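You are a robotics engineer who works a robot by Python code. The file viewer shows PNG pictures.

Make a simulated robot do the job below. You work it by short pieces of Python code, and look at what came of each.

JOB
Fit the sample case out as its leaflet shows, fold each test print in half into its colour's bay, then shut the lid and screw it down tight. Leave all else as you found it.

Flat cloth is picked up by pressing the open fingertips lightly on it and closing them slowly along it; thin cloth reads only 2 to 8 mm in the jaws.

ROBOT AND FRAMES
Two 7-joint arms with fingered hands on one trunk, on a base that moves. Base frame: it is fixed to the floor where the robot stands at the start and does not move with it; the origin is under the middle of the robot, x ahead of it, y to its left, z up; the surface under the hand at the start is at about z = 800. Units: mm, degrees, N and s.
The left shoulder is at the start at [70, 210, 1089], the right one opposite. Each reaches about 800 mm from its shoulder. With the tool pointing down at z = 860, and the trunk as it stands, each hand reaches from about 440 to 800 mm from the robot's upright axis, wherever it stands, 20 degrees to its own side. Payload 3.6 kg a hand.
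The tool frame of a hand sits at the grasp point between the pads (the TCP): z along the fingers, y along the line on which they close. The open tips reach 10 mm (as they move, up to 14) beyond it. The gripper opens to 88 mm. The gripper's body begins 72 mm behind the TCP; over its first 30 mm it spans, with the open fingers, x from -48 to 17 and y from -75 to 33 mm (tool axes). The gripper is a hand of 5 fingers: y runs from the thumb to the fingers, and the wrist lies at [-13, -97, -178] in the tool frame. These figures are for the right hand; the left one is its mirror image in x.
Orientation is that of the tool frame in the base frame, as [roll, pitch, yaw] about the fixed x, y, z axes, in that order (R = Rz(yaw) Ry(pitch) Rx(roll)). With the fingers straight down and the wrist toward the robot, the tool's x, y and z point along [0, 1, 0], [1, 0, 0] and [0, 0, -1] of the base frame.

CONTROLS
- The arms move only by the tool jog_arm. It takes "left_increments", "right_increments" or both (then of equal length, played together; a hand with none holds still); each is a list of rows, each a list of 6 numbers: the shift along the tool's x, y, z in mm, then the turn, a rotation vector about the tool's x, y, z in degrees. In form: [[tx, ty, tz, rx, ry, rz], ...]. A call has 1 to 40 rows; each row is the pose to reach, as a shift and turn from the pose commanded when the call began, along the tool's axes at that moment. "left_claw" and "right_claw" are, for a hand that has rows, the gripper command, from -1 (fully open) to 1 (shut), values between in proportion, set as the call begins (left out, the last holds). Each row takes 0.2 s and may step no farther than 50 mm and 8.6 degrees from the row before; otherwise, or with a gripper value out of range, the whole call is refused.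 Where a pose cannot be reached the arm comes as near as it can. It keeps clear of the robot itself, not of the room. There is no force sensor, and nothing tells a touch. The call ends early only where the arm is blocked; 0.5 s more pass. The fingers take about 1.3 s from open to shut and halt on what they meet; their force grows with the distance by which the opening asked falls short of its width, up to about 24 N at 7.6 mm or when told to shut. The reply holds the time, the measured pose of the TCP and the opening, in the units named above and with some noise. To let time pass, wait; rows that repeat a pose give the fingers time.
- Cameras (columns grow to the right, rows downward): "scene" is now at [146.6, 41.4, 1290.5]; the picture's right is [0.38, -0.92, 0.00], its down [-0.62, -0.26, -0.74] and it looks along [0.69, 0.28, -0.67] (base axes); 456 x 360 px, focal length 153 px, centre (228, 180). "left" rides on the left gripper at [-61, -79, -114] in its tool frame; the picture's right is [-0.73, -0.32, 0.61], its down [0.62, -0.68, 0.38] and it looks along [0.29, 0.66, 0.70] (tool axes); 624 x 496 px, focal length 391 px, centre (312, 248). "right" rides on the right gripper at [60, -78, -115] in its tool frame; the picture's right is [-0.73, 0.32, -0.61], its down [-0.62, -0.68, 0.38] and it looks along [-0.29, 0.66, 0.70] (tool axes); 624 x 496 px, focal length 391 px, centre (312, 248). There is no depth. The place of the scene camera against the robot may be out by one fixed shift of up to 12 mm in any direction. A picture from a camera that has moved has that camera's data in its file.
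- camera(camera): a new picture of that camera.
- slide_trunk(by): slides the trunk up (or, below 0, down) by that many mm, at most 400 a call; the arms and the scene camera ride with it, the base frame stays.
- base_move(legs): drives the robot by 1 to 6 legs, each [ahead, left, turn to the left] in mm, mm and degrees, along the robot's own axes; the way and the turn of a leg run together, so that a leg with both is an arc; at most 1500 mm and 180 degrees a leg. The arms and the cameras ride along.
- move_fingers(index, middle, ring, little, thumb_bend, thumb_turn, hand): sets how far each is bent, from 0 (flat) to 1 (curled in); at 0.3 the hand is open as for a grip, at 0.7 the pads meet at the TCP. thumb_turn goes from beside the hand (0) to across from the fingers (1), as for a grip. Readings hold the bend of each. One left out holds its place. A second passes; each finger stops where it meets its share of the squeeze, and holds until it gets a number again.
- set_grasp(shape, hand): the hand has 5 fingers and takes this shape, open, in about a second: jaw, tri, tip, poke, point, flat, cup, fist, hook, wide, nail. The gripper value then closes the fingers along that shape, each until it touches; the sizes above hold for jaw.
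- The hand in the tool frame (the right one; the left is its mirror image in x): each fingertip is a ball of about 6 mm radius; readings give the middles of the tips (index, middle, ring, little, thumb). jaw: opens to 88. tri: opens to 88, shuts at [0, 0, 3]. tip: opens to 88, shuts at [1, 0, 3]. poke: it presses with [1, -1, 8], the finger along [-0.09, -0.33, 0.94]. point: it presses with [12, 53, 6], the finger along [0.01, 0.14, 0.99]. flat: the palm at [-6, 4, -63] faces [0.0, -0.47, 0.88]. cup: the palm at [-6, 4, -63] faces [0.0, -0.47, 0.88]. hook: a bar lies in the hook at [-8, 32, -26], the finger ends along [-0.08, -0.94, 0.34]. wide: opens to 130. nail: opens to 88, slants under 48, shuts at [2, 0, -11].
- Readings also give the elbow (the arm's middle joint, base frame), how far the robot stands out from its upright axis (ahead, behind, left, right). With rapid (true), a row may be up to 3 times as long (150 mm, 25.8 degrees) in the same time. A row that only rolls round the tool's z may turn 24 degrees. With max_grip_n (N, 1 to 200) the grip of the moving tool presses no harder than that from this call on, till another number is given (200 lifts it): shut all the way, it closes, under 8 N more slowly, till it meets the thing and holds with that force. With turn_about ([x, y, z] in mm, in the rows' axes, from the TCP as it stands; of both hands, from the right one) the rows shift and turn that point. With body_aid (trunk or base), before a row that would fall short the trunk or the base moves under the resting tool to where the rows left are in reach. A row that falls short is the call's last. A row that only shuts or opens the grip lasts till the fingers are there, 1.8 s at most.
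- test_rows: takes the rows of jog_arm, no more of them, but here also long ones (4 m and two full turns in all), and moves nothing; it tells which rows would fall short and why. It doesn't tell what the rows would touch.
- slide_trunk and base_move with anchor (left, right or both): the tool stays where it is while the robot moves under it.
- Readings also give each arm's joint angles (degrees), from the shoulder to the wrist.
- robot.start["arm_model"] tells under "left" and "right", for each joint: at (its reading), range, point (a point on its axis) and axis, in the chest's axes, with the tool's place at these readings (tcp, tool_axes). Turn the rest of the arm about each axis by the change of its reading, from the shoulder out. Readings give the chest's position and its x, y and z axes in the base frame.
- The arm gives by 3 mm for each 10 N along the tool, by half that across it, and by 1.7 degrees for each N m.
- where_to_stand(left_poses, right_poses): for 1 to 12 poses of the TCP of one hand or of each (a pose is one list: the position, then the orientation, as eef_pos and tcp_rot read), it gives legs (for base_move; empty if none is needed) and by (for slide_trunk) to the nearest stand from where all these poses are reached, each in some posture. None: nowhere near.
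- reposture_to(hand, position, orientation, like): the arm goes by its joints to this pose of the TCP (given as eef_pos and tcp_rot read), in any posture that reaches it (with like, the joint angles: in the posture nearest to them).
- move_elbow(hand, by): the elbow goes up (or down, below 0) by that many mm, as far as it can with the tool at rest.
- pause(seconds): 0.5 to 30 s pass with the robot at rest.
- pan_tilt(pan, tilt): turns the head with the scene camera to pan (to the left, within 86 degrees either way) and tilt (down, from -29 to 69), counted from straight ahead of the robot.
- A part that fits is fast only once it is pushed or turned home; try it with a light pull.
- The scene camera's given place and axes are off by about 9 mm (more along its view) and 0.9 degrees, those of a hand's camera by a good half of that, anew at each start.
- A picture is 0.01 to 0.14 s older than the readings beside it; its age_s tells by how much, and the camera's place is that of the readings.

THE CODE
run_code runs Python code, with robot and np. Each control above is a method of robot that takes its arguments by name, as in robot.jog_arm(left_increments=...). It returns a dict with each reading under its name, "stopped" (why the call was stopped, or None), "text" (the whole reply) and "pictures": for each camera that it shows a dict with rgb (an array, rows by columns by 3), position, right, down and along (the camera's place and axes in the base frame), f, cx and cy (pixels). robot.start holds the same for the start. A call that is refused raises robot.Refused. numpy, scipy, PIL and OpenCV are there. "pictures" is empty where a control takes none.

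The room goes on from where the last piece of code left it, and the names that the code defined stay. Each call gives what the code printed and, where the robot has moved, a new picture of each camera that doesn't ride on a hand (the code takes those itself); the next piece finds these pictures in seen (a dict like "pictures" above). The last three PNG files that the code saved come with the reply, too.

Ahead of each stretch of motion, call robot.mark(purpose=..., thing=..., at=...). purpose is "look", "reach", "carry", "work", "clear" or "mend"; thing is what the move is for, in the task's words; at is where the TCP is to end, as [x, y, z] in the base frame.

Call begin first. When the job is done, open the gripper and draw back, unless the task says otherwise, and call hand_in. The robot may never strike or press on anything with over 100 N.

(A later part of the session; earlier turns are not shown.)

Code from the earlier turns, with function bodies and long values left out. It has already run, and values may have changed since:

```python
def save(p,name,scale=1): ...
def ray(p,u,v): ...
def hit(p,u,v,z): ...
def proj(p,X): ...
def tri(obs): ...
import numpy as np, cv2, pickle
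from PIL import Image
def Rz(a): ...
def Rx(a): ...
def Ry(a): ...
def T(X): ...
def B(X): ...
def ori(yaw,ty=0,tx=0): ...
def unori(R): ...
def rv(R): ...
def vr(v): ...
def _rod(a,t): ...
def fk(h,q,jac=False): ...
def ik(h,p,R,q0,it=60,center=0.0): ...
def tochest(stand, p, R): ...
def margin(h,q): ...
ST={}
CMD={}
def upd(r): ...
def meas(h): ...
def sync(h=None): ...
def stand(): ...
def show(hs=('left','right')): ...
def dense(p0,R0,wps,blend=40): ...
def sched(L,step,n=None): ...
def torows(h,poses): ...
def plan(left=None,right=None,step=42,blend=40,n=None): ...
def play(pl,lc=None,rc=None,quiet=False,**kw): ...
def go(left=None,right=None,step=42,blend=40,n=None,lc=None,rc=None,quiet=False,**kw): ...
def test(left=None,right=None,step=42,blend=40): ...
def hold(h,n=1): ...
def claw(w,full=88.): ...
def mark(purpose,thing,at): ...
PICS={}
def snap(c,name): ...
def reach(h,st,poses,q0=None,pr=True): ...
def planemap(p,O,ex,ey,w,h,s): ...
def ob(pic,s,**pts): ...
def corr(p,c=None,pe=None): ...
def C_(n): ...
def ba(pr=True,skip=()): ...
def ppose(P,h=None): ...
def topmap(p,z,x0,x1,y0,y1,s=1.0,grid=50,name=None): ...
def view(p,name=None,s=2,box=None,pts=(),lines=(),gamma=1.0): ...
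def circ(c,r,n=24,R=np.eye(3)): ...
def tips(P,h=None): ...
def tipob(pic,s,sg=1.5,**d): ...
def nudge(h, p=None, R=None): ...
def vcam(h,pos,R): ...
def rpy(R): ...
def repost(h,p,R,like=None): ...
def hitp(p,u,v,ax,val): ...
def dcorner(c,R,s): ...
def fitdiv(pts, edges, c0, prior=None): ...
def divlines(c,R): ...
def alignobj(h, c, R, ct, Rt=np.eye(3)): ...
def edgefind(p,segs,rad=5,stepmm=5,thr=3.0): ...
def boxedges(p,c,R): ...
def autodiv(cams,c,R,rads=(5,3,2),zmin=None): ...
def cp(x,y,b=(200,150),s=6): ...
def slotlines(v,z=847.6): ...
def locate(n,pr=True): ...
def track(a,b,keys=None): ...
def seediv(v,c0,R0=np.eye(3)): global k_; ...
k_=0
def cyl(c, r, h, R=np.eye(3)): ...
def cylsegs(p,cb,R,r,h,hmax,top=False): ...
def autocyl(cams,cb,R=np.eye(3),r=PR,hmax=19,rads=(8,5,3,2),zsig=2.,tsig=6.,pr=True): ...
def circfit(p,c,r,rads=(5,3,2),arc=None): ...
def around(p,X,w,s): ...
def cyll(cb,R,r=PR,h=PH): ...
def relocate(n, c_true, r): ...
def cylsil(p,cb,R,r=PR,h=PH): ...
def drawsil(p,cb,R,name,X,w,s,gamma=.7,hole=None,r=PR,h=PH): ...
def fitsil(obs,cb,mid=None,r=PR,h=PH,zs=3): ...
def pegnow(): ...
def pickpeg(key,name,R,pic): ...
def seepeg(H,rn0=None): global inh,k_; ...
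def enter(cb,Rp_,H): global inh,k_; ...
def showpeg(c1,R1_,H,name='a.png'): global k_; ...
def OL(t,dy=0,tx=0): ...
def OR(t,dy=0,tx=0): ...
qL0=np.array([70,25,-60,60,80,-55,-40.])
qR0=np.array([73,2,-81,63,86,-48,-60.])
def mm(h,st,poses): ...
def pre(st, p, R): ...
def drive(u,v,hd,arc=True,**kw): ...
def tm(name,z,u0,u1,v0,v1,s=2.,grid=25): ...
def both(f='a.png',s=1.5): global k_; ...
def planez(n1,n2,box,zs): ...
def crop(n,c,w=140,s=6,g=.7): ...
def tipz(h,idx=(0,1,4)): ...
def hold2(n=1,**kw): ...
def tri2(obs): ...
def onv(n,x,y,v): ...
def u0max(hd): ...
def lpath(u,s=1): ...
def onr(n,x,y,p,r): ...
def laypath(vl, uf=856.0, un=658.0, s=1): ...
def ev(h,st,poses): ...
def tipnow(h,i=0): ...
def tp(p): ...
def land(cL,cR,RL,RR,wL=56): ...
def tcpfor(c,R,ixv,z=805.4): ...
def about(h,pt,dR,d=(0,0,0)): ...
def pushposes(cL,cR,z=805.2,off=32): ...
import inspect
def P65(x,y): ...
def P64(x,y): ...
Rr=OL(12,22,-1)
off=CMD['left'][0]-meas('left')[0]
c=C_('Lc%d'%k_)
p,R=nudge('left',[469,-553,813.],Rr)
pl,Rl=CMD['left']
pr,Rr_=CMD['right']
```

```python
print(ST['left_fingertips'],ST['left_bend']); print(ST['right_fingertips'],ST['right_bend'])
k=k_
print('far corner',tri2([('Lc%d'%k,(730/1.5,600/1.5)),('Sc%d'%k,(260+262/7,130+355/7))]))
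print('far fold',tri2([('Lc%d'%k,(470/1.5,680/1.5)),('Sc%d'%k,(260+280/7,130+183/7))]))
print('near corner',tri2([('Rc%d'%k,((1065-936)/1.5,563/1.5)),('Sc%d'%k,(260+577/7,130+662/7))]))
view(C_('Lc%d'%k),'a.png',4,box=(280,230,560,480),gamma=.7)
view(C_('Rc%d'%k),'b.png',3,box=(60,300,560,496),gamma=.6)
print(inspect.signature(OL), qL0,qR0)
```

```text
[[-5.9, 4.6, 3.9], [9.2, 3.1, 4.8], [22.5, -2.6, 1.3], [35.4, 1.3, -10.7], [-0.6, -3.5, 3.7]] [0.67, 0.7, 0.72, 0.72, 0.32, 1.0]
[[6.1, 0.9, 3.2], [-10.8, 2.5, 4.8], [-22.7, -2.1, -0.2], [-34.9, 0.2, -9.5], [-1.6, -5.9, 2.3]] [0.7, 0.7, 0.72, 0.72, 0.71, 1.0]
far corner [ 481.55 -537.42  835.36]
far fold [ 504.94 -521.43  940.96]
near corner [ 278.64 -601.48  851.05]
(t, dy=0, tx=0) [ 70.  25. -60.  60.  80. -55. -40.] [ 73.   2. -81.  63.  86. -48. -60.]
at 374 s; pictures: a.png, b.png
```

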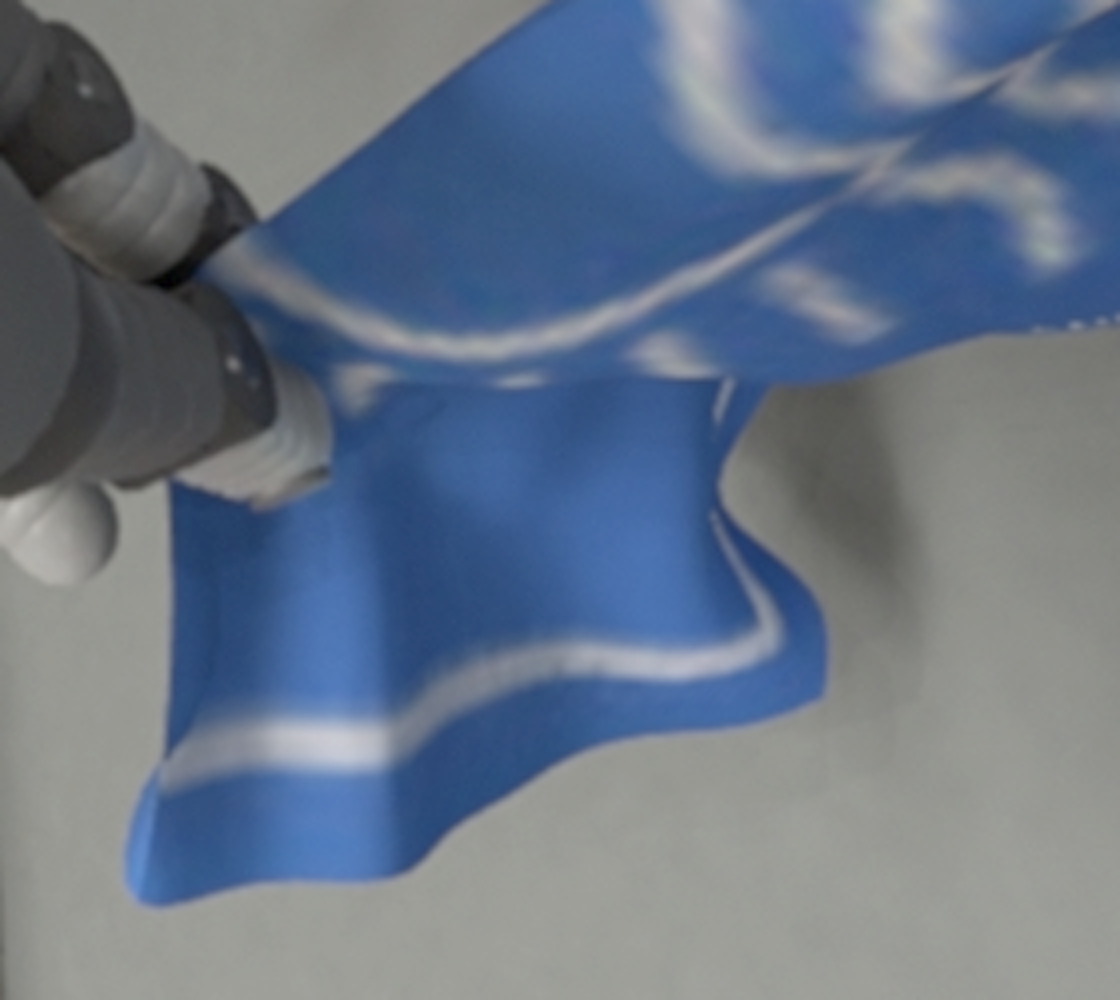

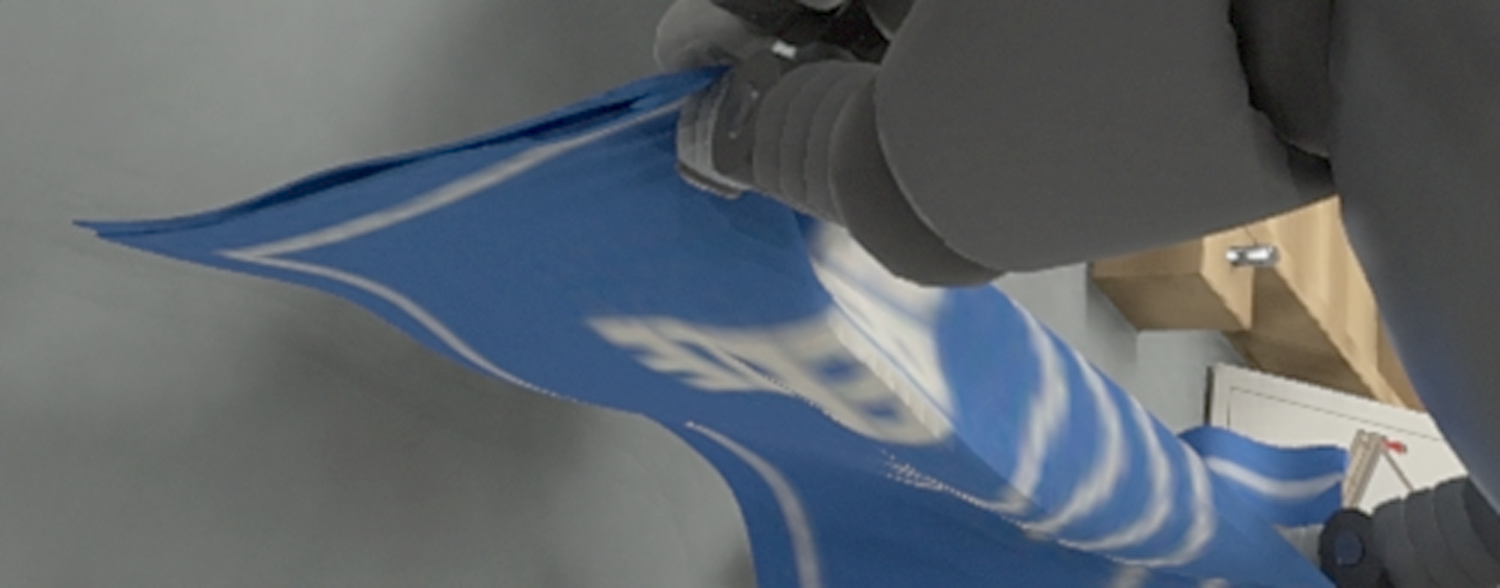

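```python
vl=-193
def prof2(): return [(-6,985),(2,970),(12,953),(22,935),(35,915),(50,895),(66,875),(82,855),(96,839),(106,829)]
for st in [(62,-276,-16),(55,-276,-16),(60,-300,-8)]:
  for (t,dy) in [(22,10),(22,0),(27,0),(22,-10)]:
    print(st,t,dy)
    reach('left',st,[(np.array([826,vl-a,z]),OL(t,dy)) for a,z in [(-6,995),(50,895),(106,829)]],q0=qL0)
  reach('right',st,[(np.array([658,vl-a,z]),OR(16,-8)) for a,z in [(-6,995),(50,895),(106,829)]],q0=qR0)
print([ (j['range']) for j in robot.start['arm_model']['left']['joints']] if 'joints' in robot.start['arm_model']['left'] else robot.start['arm_model']['left'].keys())
```

```text
(62, -276, -16) 22 10
Traceback (most recent call last):
  File "code191", line 6, in <module>
    reach('left',st,[(np.array([826,vl-a,z]),OL(t,dy)) for a,z in [(-6,995),(50,895),(106,829)]],q0=qL0)
    ~~~~~^^^^^^^^^^^^^^^^^^^^^^^^^^^^^^^^^^^^^^^^^^^^^^^^^^^^^^^^^^^^^^^^^^^^^^^^^^^^^^^^^^^^^^^^^^^^^^^
  File "code6", line 19, in reach
    q,e,er,pts=ik(h,*tochest(st,p,R),q,center=.1)
                     ~~~~~~~^^^^^^^^
IndexError: tuple index out of range
at 374 s; pictures: none, as the robot has not moved
```

```python
for st in [(62,-276,-16,1089),(60,-300,-8,1089)]:
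  for (t,dy) in [(22,10),(22,0),(27,0),(22,-10)]:
    print(st,t,dy)
    reach('left',st,[(np.array([826,vl-a,z]),OL(t,dy)) for a,z in [(-6,995),(50,895),(106,829)]],q0=qL0)
  print('right')
  reach('right',st,[(np.array([658,vl-a,z]),OR(16,-8)) for a,z in [(-6,995),(50,895),(106,829)]],q0=qR0)
print(str(robot.start['arm_model']['left'])[:1200])
```

```text
(62, -276, -16, 1089) 22 10
   [ 826 -187  995] [-80.  22.   0.] q [90, 36, -71, 45, 98, -67, -66] e 0.0 0.0 m 14 elb [ 482.  -15. 1102.]
   [ 826 -243  895] [-80.  22.   0.] q [80, 31, -70, 45, 93, -57, -64] e 0.0 0.0 m 24 elb [ 486.  -43. 1051.]
   [ 826 -299  829] [-80.  22.   0.] q [74, 19, -65, 33, 88, -51, -68] e 0.0 0.0 m 30 elb [ 485. -102. 1021.]
(62, -276, -16, 1089) 22 0
   [ 826 -187  995] [-90.  22.  -0.] q [92, 31, -70, 32, 104, -74, -83] e 0.0 0.0 m 7 elb [ 488.  -42. 1110.]
   [ 826 -243  895] [-90.  22.  -0.] q [81, 26, -67, 34, 100, -63, -83] e 0.0 0.0 m 18 elb [ 490.  -66. 1056.]
   [ 826 -299  829] [-90.  22.  -0.] q [77, 12, -58, 15, 93, -58, -92] e 2.6 0.1 m 13 elb [ 485. -140. 1037.]
(62, -276, -16, 1089) 27 0
   [ 826 -187  995] [-90.  27.  -0.] q [89, 37, -69, 44, 102, -68, -80] e 0.0 0.0 m 13 elb [ 482.  -12. 1097.]
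   [ 826 -243  895] [-90.  27.  -0.] q [78, 31, -66, 45, 97, -58, -79] e 0.0 0.0 m 23 elb [ 485.  -39. 1045.]
   [ 826 -299  829] [-90.  27.  -0.] q [73, 20, -61, 33, 91, -52, -84] e 0.0 0.0 m 29 elb [ 484.  -98. 1015.]
(62, -276, -16, 1089) 22 -10
   [ 826 -187  995] [-100.   22.   -0.] q [95, 29, -81, 24, 119, -77, -97] e 6.5 1.5 m 4 elb [ 489.  -55. 1121.]
   [ 826 -243  895] [-100.   22.   -0.] q [83, 20, -64, 19, 104, -72, -100] e 6.9 0.1 m 9 elb [ 492.  -98. 1068.]
   [ 826 -299  829] [-100.   22.   -0.] q [76, 14, -62, 19, 101, -64, -100] e 22.1 0.4 m 17 elb [ 486. -127. 1032.]
right
   [ 658 -187  995] [ 82. -16.   0.] q [96, -21, -79, 35, 101, -63, -50] e 0.0 0.0 m 2 elb [ 370. -441. 1123.]
   [ 658 -243  895] [ 82. -16.   0.] q [83, -8, -82, 51, 94, -56, -49] e 0.0 0.0 m 15 elb [ 375. -511. 1059.]
   [ 658 -299  829] [ 82. -16.   0.] q [75, -1, -80, 55, 90, -53, -55] e 0.0 0.0 m 22 elb [ 364. -550. 1015.]
(60, -300, -8, 1089) 22 10
   [ 826 -187  995] [-80.  22.   0.] q [93, 15, -60, 17, 92, -72, -82] e 3.1 0.1 m 9 elb [ 463.  -89. 1120.]
   [ 826 -243  895] [-80.  22.   0.] q [84, 7, -57, 11, 89, -61, -86] e 0.5 0.1 m 9 elb [ 463. -131. 1077.]
   [ 826 -299  829] [-80.  22.   0.] q [80, -2, -57, 3, 90, -53, -89] e 21.5 0.7 m 1 elb [ 453. -178. 1051.]
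(60, -300, -8, 1089) 22 0
   [ 826 -187  995] [-90.  22.  -0.] q [92, 16, -57, 18, 93, -78, -91] e 19.8 0.6 m 3 elb [ 463.  -83. 1116.]
   [ 826 -243  895] [-90.  22.  -0.] q [82, 11, -58, 18, 93, -67, -92] e 18.9 0.5 m 14 elb [ 464. -111. 1065.]
   [ 826 -299  829] [-90.  22.  -0.] q [76, 6, -59, 18, 92, -59, -91] e 36.2 1.1 m 16 elb [ 456. -140. 1029.]
(60, -300, -8, 1089) 27 0
   [ 826 -187  995] [-90.  27.  -0.] q [91, 18, -58, 20, 94, -73, -93] e 4.6 0.2 m 8 elb [ 463.  -77. 1112.]
   [ 826 -243  895] [-90.  27.  -0.] q [85, 7, -54, 8, 92, -64, -101] e 1.6 0.1 m 6 elb [ 463. -132. 1079.]
   [ 826 -299  829] [-90.  27.  -0.] q [78, 1, -56, 8, 94, -55, -101] e 19.6 0.5 m 6 elb [ 455. -162. 1042.]
(60, -300, -8, 1089) 22 -10
   [ 826 -187  995] [-100.   22.   -0.] q [93, 18, -66, 18, 105, -79, -100] e 24.1 3.9 m 2 elb [ 462.  -78. 1117.]
   [ 826 -243  895] [-100.   22.   -0.] q [83, 12, -65, 18, 104, -72, -102] e 35.6 0.3 m 9 elb [ 464. -106. 1067.]
   [ 826 -299  829] [-100.   22.   -0.] q [77, 7, -64, 18, 102, -65, -101] e 51.6 0.8 m 16 elb [ 457. -134. 1031.]
right
   [ 658 -187  995] [ 82. -16.   0.] q [95, -10, -81, 48, 97, -61, -39] e 0.0 0.0 m 13 elb [ 402. -480. 1121.]
   [ 658 -243  895] [ 82. -16.   0.] q [84, 2, -83, 62, 89, -54, -39] e 0.0 0.0 m 25 elb [ 404. -543. 1058.]
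   [ 658 -299  829] [ 82. -16.   0.] q [75, 10, -81, 66, 86, -51, -45] e 0.0 0.0 m 30 elb [ 390. -584. 1013.]
{'at': [61.75, 119.66, -45.53, 128.21, 102.29, -60.63, 17.35], 'range': [[-66.0, 170.0], [-23.0, 147.0], [-147.0, 147.0], [2.0, 144.0], [-164.0, 164.0], [-81.0, 81.0], [-172.0, 172.0]], 'point': [[68.1, 140.5, 0.5], [68.1, 208.4, 0.6], [28.0, 288.3, 22.2], [-40.2, 485.1, 82.2], [55.0, 487.1, 103.7], [244.9, 435.6, 125.7], [278.1, 435.7, 81.8]], 'axis': [[0.0, -1.0, -0.0017], [0.4717, -0.0015, 0.8817], [0.4364, -0.8685, -0.235], [0.2001, 0.3483, -0.9158], [-0.9592, 0.2601, -0.1107], [-0.2377, -0.9541, -0.1824], [-0.6038, -0.0019, 0.7971]], 'slides': [False, False, False, False, False, False, False], 'tcp': [342.3, 423.4, -52.0], 'tool_axes': [[0.0, 1.0, 0.0025], [1.0, 0.0, 0.0025], [0.0025, 0.0025, -1.0]]}
at 374 s; pictures: none, as the robot has not moved
```

```python
st=(56,-276,-17.5)
RLp,RRp=OL(27,7),OR(16,-6)
pL=np.array([826,vl+2,995.]); pR=np.array([657,vl+2,995.])
a=pre(st,pL,RLp); b=pre(st,pR,RRp)
print(a[0],b[0])
mark('carry','blue print',[826,vl-106,829])
l0,r0=meas('left'),meas('right')
oL=CMD['left'][0]-l0[0]; oR=CMD['right'][0]-r0[0]
midL=(l0[0]*.65+a[0]*.35); midL[2]=995; midR=(r0[0]*.65+b[0]*.35); midR[2]=995
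from scipy.spatial.transform import Rotation as Rot, Slerp
def sl(R0,R1,f): return Slerp([0,1],Rot.from_matrix([R0,R1]))(f).as_matrix()
L=[(midL+oL,sl(l0[1],a[1],.35)),(a[0]+oL*.5,a[1])]; Rr2=[(midR+oR,sl(r0[1],b[1],.35)),(b[0]+oR*.5,b[1])]
print(test(left=L,right=Rr2))
```

```text
[ 674.43 -318.61  995.  ] [ 509.76 -280.59  995.  ]
right hand would fall short: row 10 (row 10: joint 2 at its end (1 is at the shoulder); short by 15.0 mm and 1.0 degrees; no clear posture reaches the last pose from here; it does with the base 71.0 mm ahead and 71.0 to the left and the trunk moved by -150.0; with body_aid the robot looks for a place from which the rows are in reach)
left fingertips at the last pose, as now bent (base frame): [[736.0, 109.0, 987.0], [747.0, 117.0, 993.0], [755.0, 126.0, 1003.0], [762.0, 126.0, 1019.0], [737.0, 119.0, 990.0]]
right fingertips at the last pose, as now bent (base frame): [[580.0, 53.0, 987.0], [596.0, 58.0, 990.0], [607.0, 56.0, 998.0], [615.0, 61.0, 1011.0], [589.0, 48.0, 990.0]]
{'stopped': None, 'text': 'right hand would fall short: row 10 (row 10: joint 2 at its end (1 is at the shoulder); short by 15.0 mm and 1.0 degrees; no clear posture reaches the last pose from here; it does with the base 71.0 mm ahead and 71.0 to the left and the trunk moved by -150.0; with body_aid the robot looks for a place from which the rows are in reach)\nleft fingertips at the last pose, as now bent (base frame): [[736.0, 109.0, 987.0], [747.0, 117.0, 993.0], [755.0, 126.0, 1003.0], [762.0, 126.0, 1019.0], [737.0, 119.0, 990.0]]\nright fingertips at the last pose, as now bent (base frame): [[580.0, 53.0, 987.0], [596.0, 58.0, 990.0], [607.0, 56.0, 998.0], [615.0, 61.0, 1011.0], [589.0, 48.0, 990.0]]', 'right hand would fall short': 'row 10 (row 10: joint 2 at its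 end (1 is at the shoulder); short by 15.0 mm and 1.0 degrees; no clear posture reaches the last pose from here; it does with the base 71.0 mm ahead and 71.0 to the left and the trunk moved by -150.0; with body_aid the robot looks for a place from which the rows are in reach)', 'left fingertips at the last pose, as now bent (base frame)': [[736.0, 109.0, 987.0], [747.0, 117.0, 993.0], [755.0, 126.0, 1003.0], [762.0, 126.0, 1019.0], [737.0, 119.0, 990.0]], 'right fingertips at the last pose, as now bent (base frame)': [[580.0, 53.0, 987.0], [596.0, 58.0, 990.0], [607.0, 56.0, 998.0], [615.0, 61.0, 1011.0], [589.0, 48.0, 990.0]], 'pictures': {}}
at 374 s; pictures: scene
```

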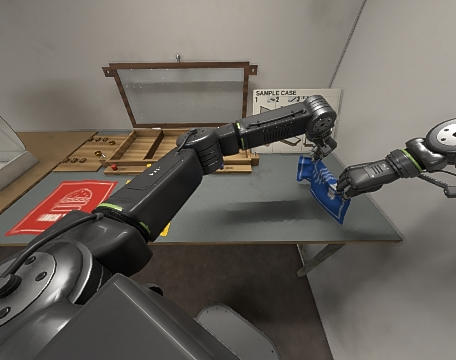

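```python
st=(58,-258,-16)
for h,u,R,q in [('left',826,RLp,qL0),('right',657,RRp,qR0)]:
    reach(h,st+(1089,),[(np.array([u,vl-a_,z]),R) for a_,z in [(15,992),(0,970),(12,953),(50,895),(106,829)]],q0=q)
pL=np.array([826,vl-12,992.]); pR=np.array([657,vl-12,992.])
a=pre(st,pL,RLp); b=pre(st,pR,RRp)
print(a[0],b[0])
midL=(l0[0]*.65+a[0]*.35); midL[2]=992; midR=(r0[0]*.65+b[0]*.35); midR[2]=992
L=[(midL+oL,sl(l0[1],a[1],.35)),(a[0]+oL*.5,a[1])]; Rr2=[(midR+oR,sl(r0[1],b[1],.35)),(b[0]+oR*.5,b[1])]
_=test(left=L,right=Rr2)
```

```text
[ 826 -208  992] [-83.  27.   0.] q [88, 34, -68, 48, 93, -63, -66] e 0.0 0.0 m 18 elb [ 482.  -10. 1092.]
   [ 826 -193  970] [-83.  27.   0.] q [86, 36, -71, 50, 96, -61, -68] e 0.0 0.0 m 20 elb [ 478.    4. 1084.]
   [ 826 -205  953] [-83.  27.   0.] q [85, 35, -71, 50, 95, -59, -67] e 0.0 0.0 m 22 elb [ 480.   -2. 1075.]
   [ 826 -243  895] [-83.  27.   0.] q [78, 30, -68, 48, 90, -53, -66] e 0.0 0.0 m 28 elb [ 482.  -28. 1045.]
   [ 826 -299  829] [-83.  27.   0.] q [73, 18, -64, 35, 85, -48, -71] e 0.0 0.0 m 33 elb [ 480.  -90. 1015.]
   [ 657 -208  992] [ 84. -16.  -0.] q [95, -14, -79, 42, 103, -64, -52] e 0.0 0.0 m 9 elb [ 371. -462. 1118.]
   [ 657 -193  970] [ 84. -16.  -0.] q [92, -16, -80, 40, 101, -62, -52] e 0.0 0.0 m 7 elb [ 371. -450. 1107.]
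   [ 657 -205  953] [ 84. -16.  -0.] q [90, -13, -81, 44, 100, -60, -52] e 0.0 0.0 m 10 elb [ 373. -465. 1096.]
   [ 657 -243  895] [ 84. -16.  -0.] q [83, -6, -81, 51, 96, -57, -53] e 0.0 0.0 m 17 elb [ 371. -503. 1058.]
   [ 657 -299  829] [ 84. -16.  -0.] q [75, 1, -79, 54, 93, -55, -60] e 0.0 0.0 m 24 elb [ 358. -540. 1015.]
[ 661.86 -369.2   992.  ] [ 498.24 -326.89  992.  ]
every row is in reach
left fingertips at the last pose, as now bent (base frame): [[754.0, 60.0, 984.0], [765.0, 67.0, 990.0], [772.0, 77.0, 1000.0], [780.0, 77.0, 1015.0], [754.0, 70.0, 987.0]]
right fingertips at the last pose, as now bent (base frame): [[596.0, 8.0, 984.0], [612.0, 12.0, 987.0], [623.0, 11.0, 995.0], [631.0, 15.0, 1008.0], [605.0, 2.0, 987.0]]
at 374 s; pictures: scene
```

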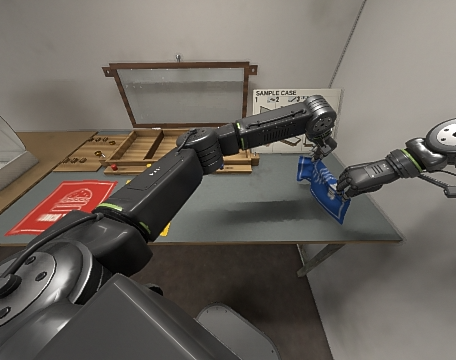

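```python
go(left=L,right=Rr2,step=32)
print(np.linalg.norm(meas('left')[0]-meas('right')[0]))
drive(*st)
show()
both()
view(C_('Sc%d'%k_),'b.png',4,box=(130,60,400,260))
```

```text
left [ 661.9 -367.   990.6] [-97.9  26.8   0.4] w 0.0 dcmd [ 0.7  5.3 -2.9] [ 0.4  0.2 -0.2] q [86, 33, -62, 48, 88, -66, -66] elb [ 377.  -92. 1083.]
right [ 500.4 -328.8  988.6] [ 69.  -15.4  -0. ] w 0.0 dcmd [ 2.2 -2.4 -5.8] [ 0.2  0.6 -0.5] q [100, -14, -92, 41, 119, -59, -54] elb [ 151. -499. 1140.]
t 378.0 stand [ -96.2 -226.3  -30.5 1088.1] stopped None
166.03547813645125
stand [  58.73 -258.06  -16.   1086.9 ]
left [ 827.  -205.4  990.8] [-83.5  26.7   0.5] w 0.0 dcmd [-0.6  5.3 -2.9] [ 0.3  0.2 -0.2] q [86, 33, -62, 48, 88, -66, -66] elb [ 484.  -12. 1087.]
right [ 661.3 -209.7  990.9] [ 83.3 -15.4  -0. ] w 0.0 dcmd [ 2.7 -1.8 -5.8] [ 0.1  0.6 -0.5] q [100, -14, -92, 41, 119, -59, -54] elb [ 367. -460. 1141.]
t 380.4 stand [  58.7 -258.1  -16.  1086.9] stopped None
pics 68
at 381 s; pictures: scene, a.png, b.png
```

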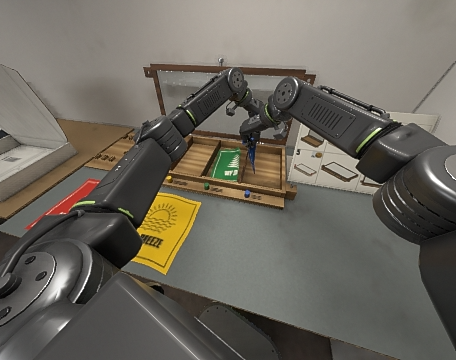

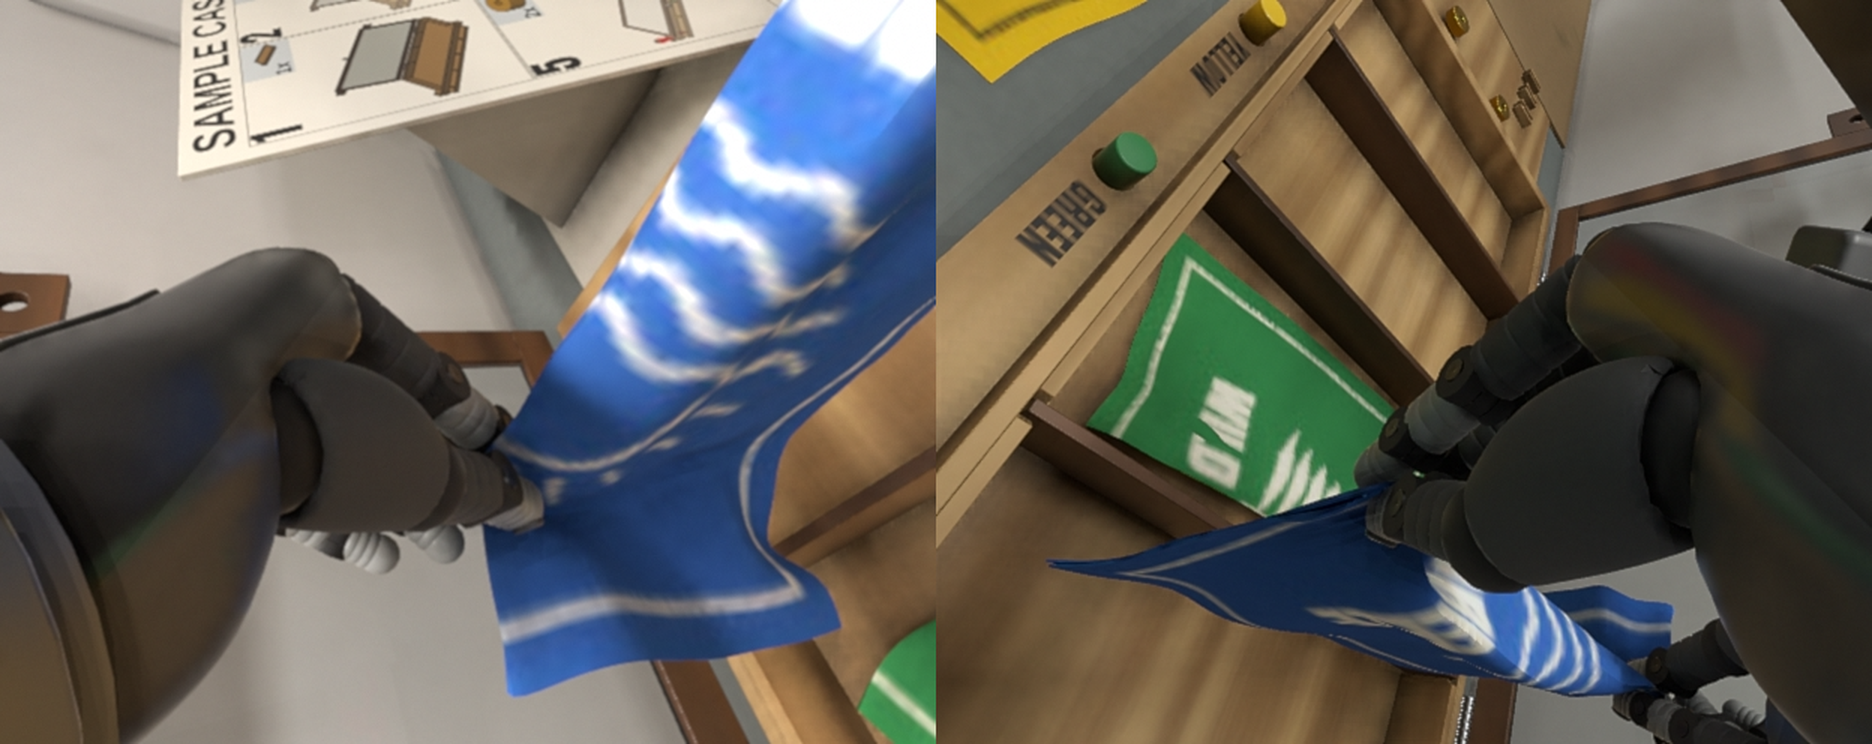

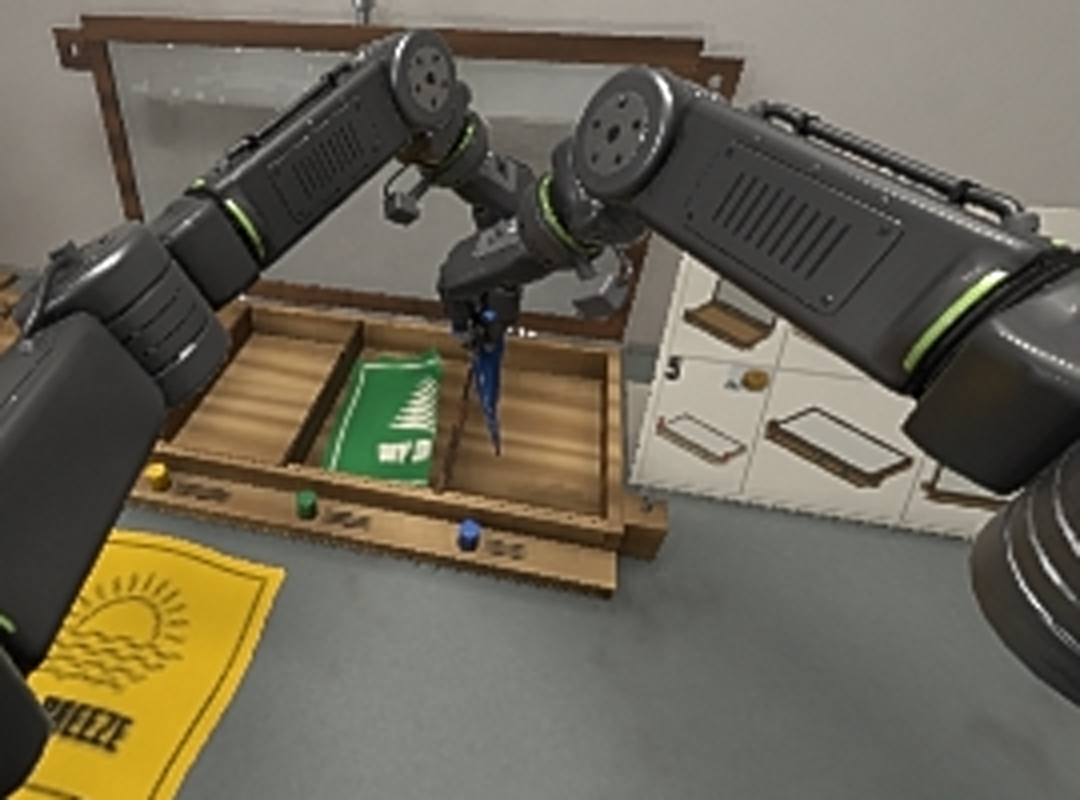

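```python
k=k_
nc=tri2([('Rc%d'%k,((1050-936)/1.5,563/1.5)),('Sc%d'%k,(130+498/4,60+455/4))]); print('near corner',nc)
c=C_('Lc%d'%k)
for z in [870,876,882]: print('far corner at',z,hit(c,840/1.5,627/1.5,z), 'mid hem',hit(c,775/1.5,460/1.5,z), hit(c,935/1.5,300/1.5,z))
print('flap',tri2([('Lc%d'%k,(510/1.5,695/1.5)),('Rc%d'%k,((1672-936)/1.5,607/1.5))]))
c=C_('Rc%d'%k)
for z in [872,880,888]: print(z,[np.round(hit(c,(x-936)/1.5,y/1.5,z)) for x,y in [(1140,585),(1240,622),(1320,635),(1400,665),(1460,680)]])
for tx in (-20,20): print(tx,np.round(OR(16,-6,tx)[:,2],2),np.round(OL(27,7,tx)[:,2],2))
```

```text
near corner [ 636.27 -240.51  889.92]
far corner at 870 [ 844.25 -156.43  870.  ] mid hem [ 829.45 -210.79  870.  ] [ 758.48 -219.83  870.  ]
far corner at 876 [ 840.47 -155.94  876.  ] mid hem [ 826.11 -208.68  876.  ] [ 757.24 -217.45  876.  ]
far corner at 882 [ 836.69 -155.44  882.  ] mid hem [ 822.77 -206.57  882.  ] [ 756.01 -215.07  882.  ]
flap [ 852.   -161.82  992.48]
872 [array([ 673., -230.,  872.]), array([ 719., -226.,  872.]), array([ 761., -215.,  872.]), array([ 820., -209.,  872.]), array([ 874., -199.,  872.])]
880 [array([ 669., -232.,  880.]), array([ 713., -228.,  880.]), array([ 754., -218.,  880.]), array([ 810., -211.,  880.]), array([ 862., -202.,  880.])]
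888 [array([ 665., -233.,  888.]), array([ 707., -229.,  888.]), array([ 747., -220.,  888.]), array([ 801., -214.,  888.]), array([ 850., -205.,  888.])]
-20 [ 0.29  0.31 -0.9 ] [ 0.47 -0.29 -0.84]
20 [ 0.22 -0.37 -0.9 ] [ 0.38  0.39 -0.84]
at 381 s; pictures: none, as the robot has not moved
```

```python
mark('work','blue print',meas('left')[0])
r=upd(robot.move_fingers(middle=0.65,ring=0.6,little=0.6,hand='left'))
print(ST['left_fingertips'],ST['left_bend'])
both()
```

```text
[[-6.3, 3.4, 4.2], [9.5, 18.9, 4.8], [22.8, 17.0, 0.2], [35.3, 17.6, -10.2], [7.3, 8.8, -2.0]] [0.69, 0.57, 0.6, 0.61, 0.7, 1.0]
pics 69
at 382 s; pictures: scene, a.png
```

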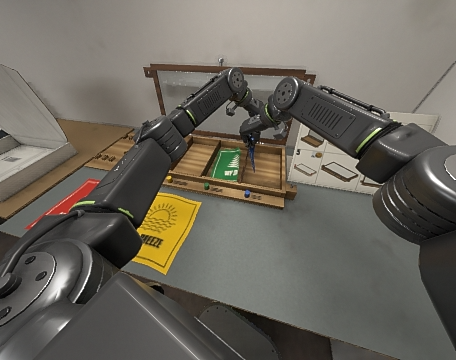

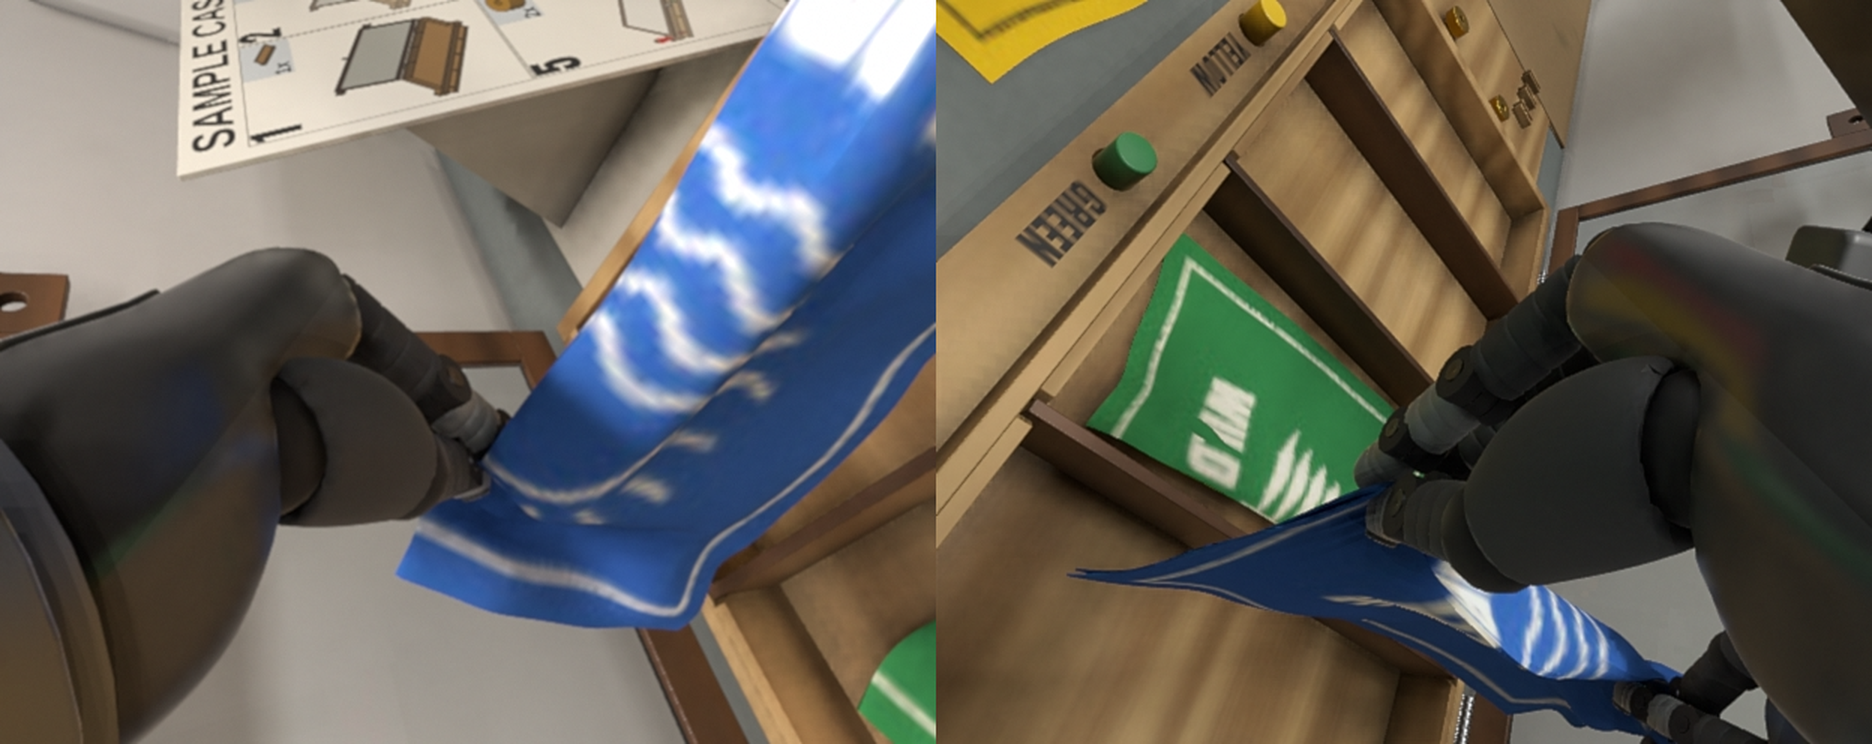

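```python
k=k_
c=C_('Lc%d'%k)
for z in [870,876,882]: print('far corner at',z,np.round(hit(c,690/1.5,628/1.5,z)), 'hem',[np.round(hit(c,x/1.5,y/1.5,z)) for x,y in [(720,565),(830,485),(935,365)]])
c=C_('Rc%d'%k)
for z in [872,880,888]: print(z,[np.round(hit(c,(x-936)/1.5,y/1.5,z)) for x,y in [(1070,573),(1170,592),(1310,618),(1400,665),(1480,712),(1580,728)]])
print(tipz('left',(0,1,4)))
```

```text
far corner at 870 [ 903. -178.  870.] hem [array([ 874., -192.,  870.]), array([ 818., -194.,  870.]), array([ 771., -205.,  870.])]
far corner at 876 [ 897. -177.  876.] hem [array([ 869., -190.,  876.]), array([ 815., -192.,  876.]), array([ 769., -203.,  876.])]
far corner at 882 [ 892. -176.  882.] hem [array([ 865., -189.,  882.]), array([ 812., -191.,  882.]), array([ 767., -201.,  882.])]
872 [array([ 650., -237.,  872.]), array([ 685., -228.,  872.]), array([ 753., -211.,  872.]), array([ 820., -209.,  872.]), array([ 900., -209.,  872.]), array([1034., -182.,  872.])]
880 [array([ 647., -238.,  880.]), array([ 681., -230.,  880.]), array([ 746., -214.,  880.]), array([ 810., -211.,  880.]), array([ 887., -211.,  880.]), array([1016., -186.,  880.])]
888 [array([ 644., -239.,  888.]), array([ 676., -231.,  888.]), array([ 739., -216.,  888.]), array([ 801., -214.,  888.]), array([ 874., -213.,  888.]), array([ 999., -189.,  888.])]
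[[824.0, -209.3, 983.8], [840.1, -223.1, 990.2], [833.9, -213.7, 995.4]]
at 382 s; pictures: none, as the robot has not moved
```

```python
zs=[976,960,945,930,917,903,888,872,856,841,830]
af=[24,30,27,21,22,34,50,67,84,100,112]; an=[13,9,5,3,4,12,28,47,68,89,106]; txn=[-4,-9,-13,-15,-15,-15,-14,-12,-10,-7,-5]
oL=CMD['left'][0]-meas('left')[0]; oR=CMD['right'][0]-meas('right')[0]
print(oL,oR)
PL=[(np.array([819,vl-a_,z])-oL*0+oL,RLp) for a_,z in zip(af,zs)]
PR=[(np.array([653,vl-a_,z])+oR,OR(16,-6,t_)) for a_,z,t_ in zip(an,zs,txn)]
mark('work','blue print',[819,vl-112,830])
play({'left':PL[:5],'right':PR[:5]})
both()
view(C_('Sc%d'%k_),'b.png',7,box=(190,100,320,210))
```

```text
[ 0.4  -5.13  3.34] [-3.14  1.74  6.11]
left [ 820.5 -213.6  918.1] [-83.5  26.7   0.5] w 1.8 dcmd [ 1.1  6.5 -2.2] [ 0.4  0.4 -0.3] q [77, 35, -62, 55, 86, -59, -64] elb [ 476.    1. 1044.]
right [ 652.2 -198.1  916.7] [ 83.6 -15.5 -14.8] w 0.0 dcmd [ 2.4 -2.8 -6.4] [-0.1  0.5 -0.5] q [85, -6, -87, 52, 118, -46, -63] elb [ 371. -507. 1064.]
t 384.0 stand [  59.2 -258.3  -16.  1086.9] stopped None
pics 70
at 384 s; pictures: scene, a.png, b.png
```

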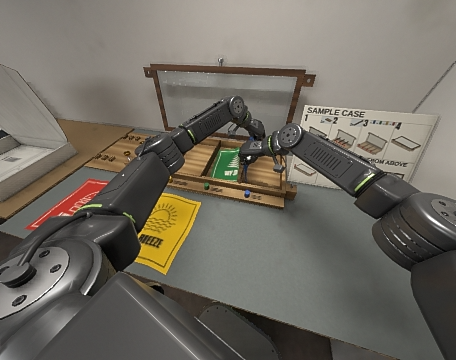

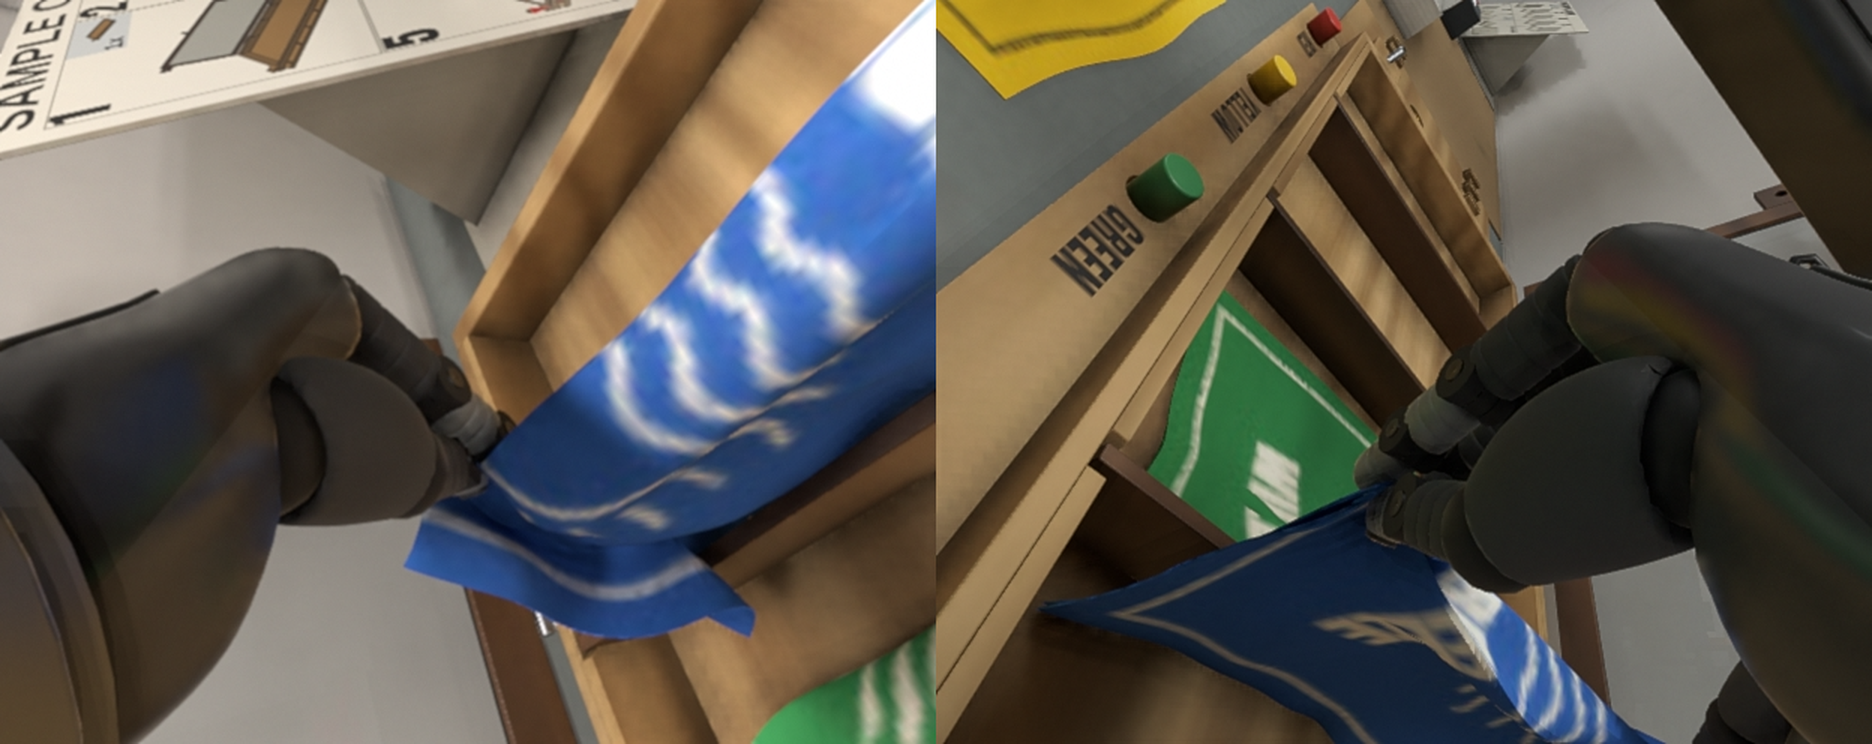

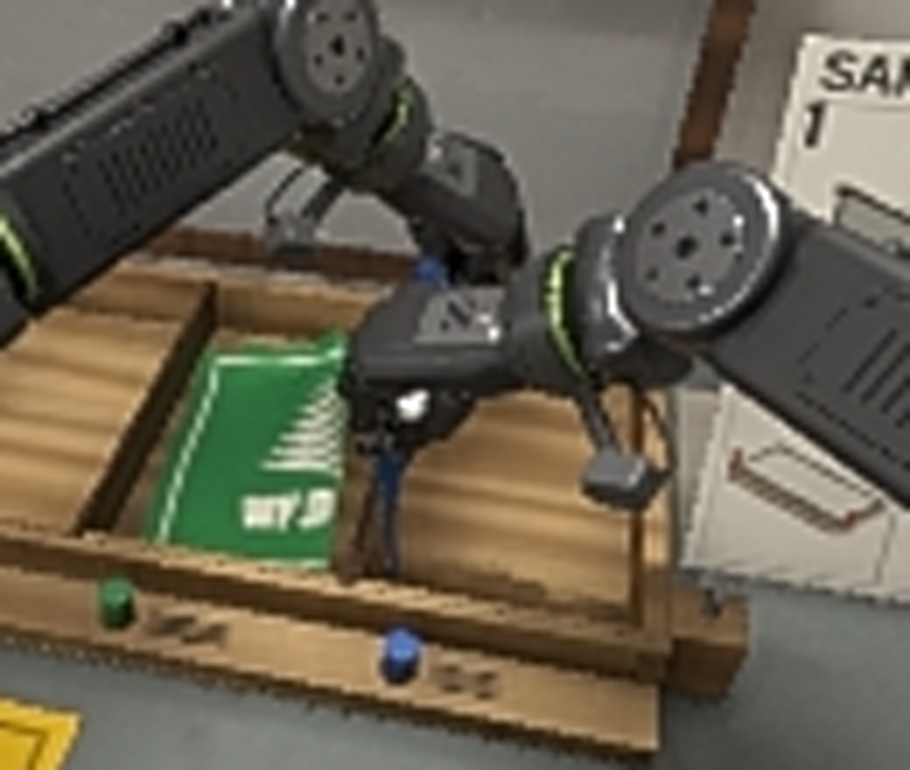

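```python
c=C_('Lc%d'%k_)
for z in [840,850,860]: print(z,np.round(hit(c,752/1.5,637/1.5,z)),np.round(hit(c,690/1.5,555/1.5,z)),np.round(hit(c,610/1.5,637/1.5,z)))
c2=C_('Rc%d'%k_)
for z in [808,814,820]: print(z,[np.round(hit(c2,(x-936)/1.5,y/1.5,z)) for x,y in [(1040,607),(1170,650),(1310,715)]])
view(c,'a.png',4,box=(260,280,560,480),gamma=.7,lines=[[(897,-193,847.6),(750,-193,847.6)]])
```

```text
840 [ 836. -167.  840.] [ 842. -195.  840.] [ 894. -188.  840.]
850 [ 828. -166.  850.] [ 833. -192.  850.] [ 883. -185.  850.]
860 [ 820. -164.  860.] [ 825. -189.  860.] [ 871. -183.  860.]
808 [array([ 636., -215.,  808.]), array([ 682., -207.,  808.]), array([ 755., -202.,  808.])]
814 [array([ 634., -217.,  814.]), array([ 678., -210.,  814.]), array([ 748., -204.,  814.])]
820 [array([ 632., -220.,  820.]), array([ 674., -212.,  820.]), array([ 742., -207.,  820.])]
at 384 s; pictures: a.png
```

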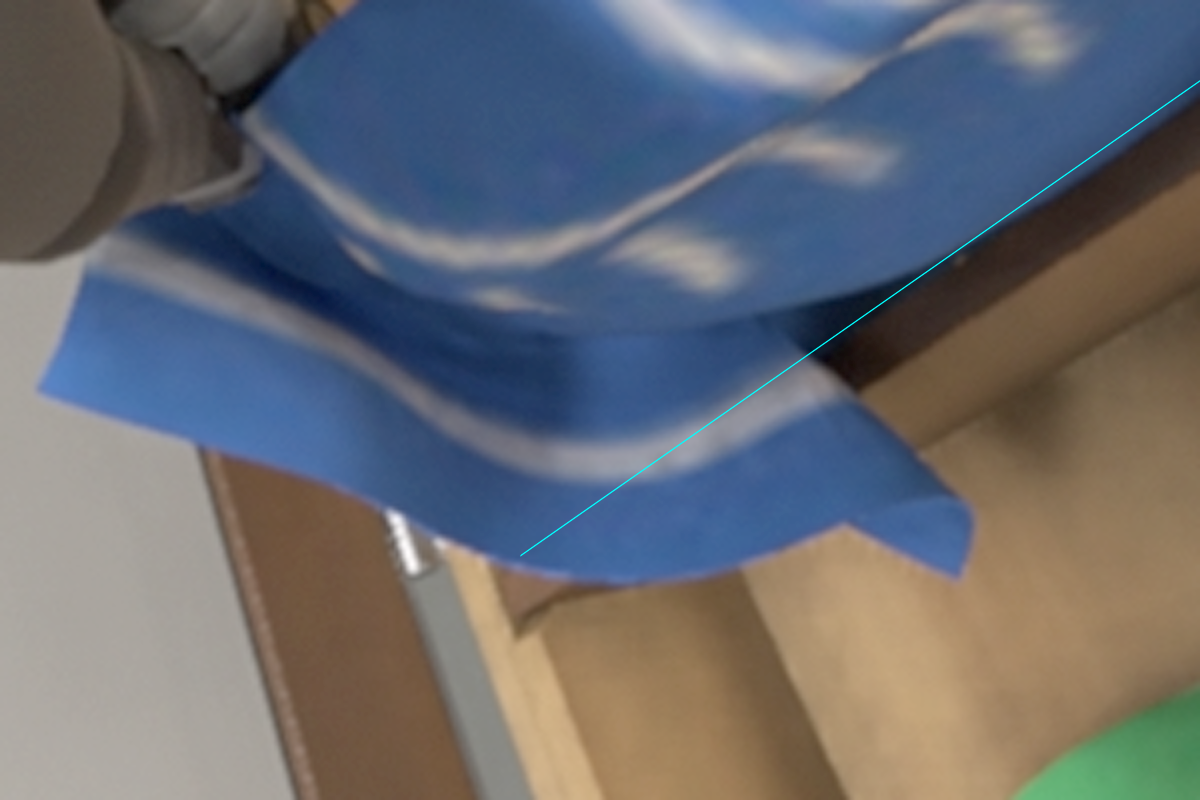

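```python
def PLf(a_,z,u=819): return (np.array([u,vl-a_,z])+oL,RLp)
def PRf(a_,z,t_=-15,u=653): return (np.array([u,vl-a_,z])+oR,OR(16,-6,t_))
mark('mend','blue print',[819,vl-48,945])
play({'left':[PLf(28,940),PLf(38,962),PLf(48,975),PLf(52,968),PLf(52,955),PLf(50,945)],'right':[PRf(6,928),PRf(10,942),PRf(14,952),PRf(16,948),PRf(15,940),PRf(13,933)]})
both()
```

```text
left [ 820.6 -243.2  945.5] [-83.4  26.9   0.3] w 1.9 dcmd [ 1.2  5.  -2.8] [ 0.3  0.1 -0.3] q [82, 31, -64, 52, 86, -60, -62] elb [ 481.  -22. 1061.]
right [ 654.5 -205.1  930. ] [ 83.6 -15.5 -14.8] w 0.0 dcmd [ 4.6 -0.9 -9.1] [-0.1  0.5 -0.5] q [87, -4, -87, 54, 119, -46, -63] elb [ 373. -511. 1074.]
t 386.1 stand [  60.6 -258.3  -16.  1088.4] stopped None
pics 71
at 386 s; pictures: scene, a.png
```

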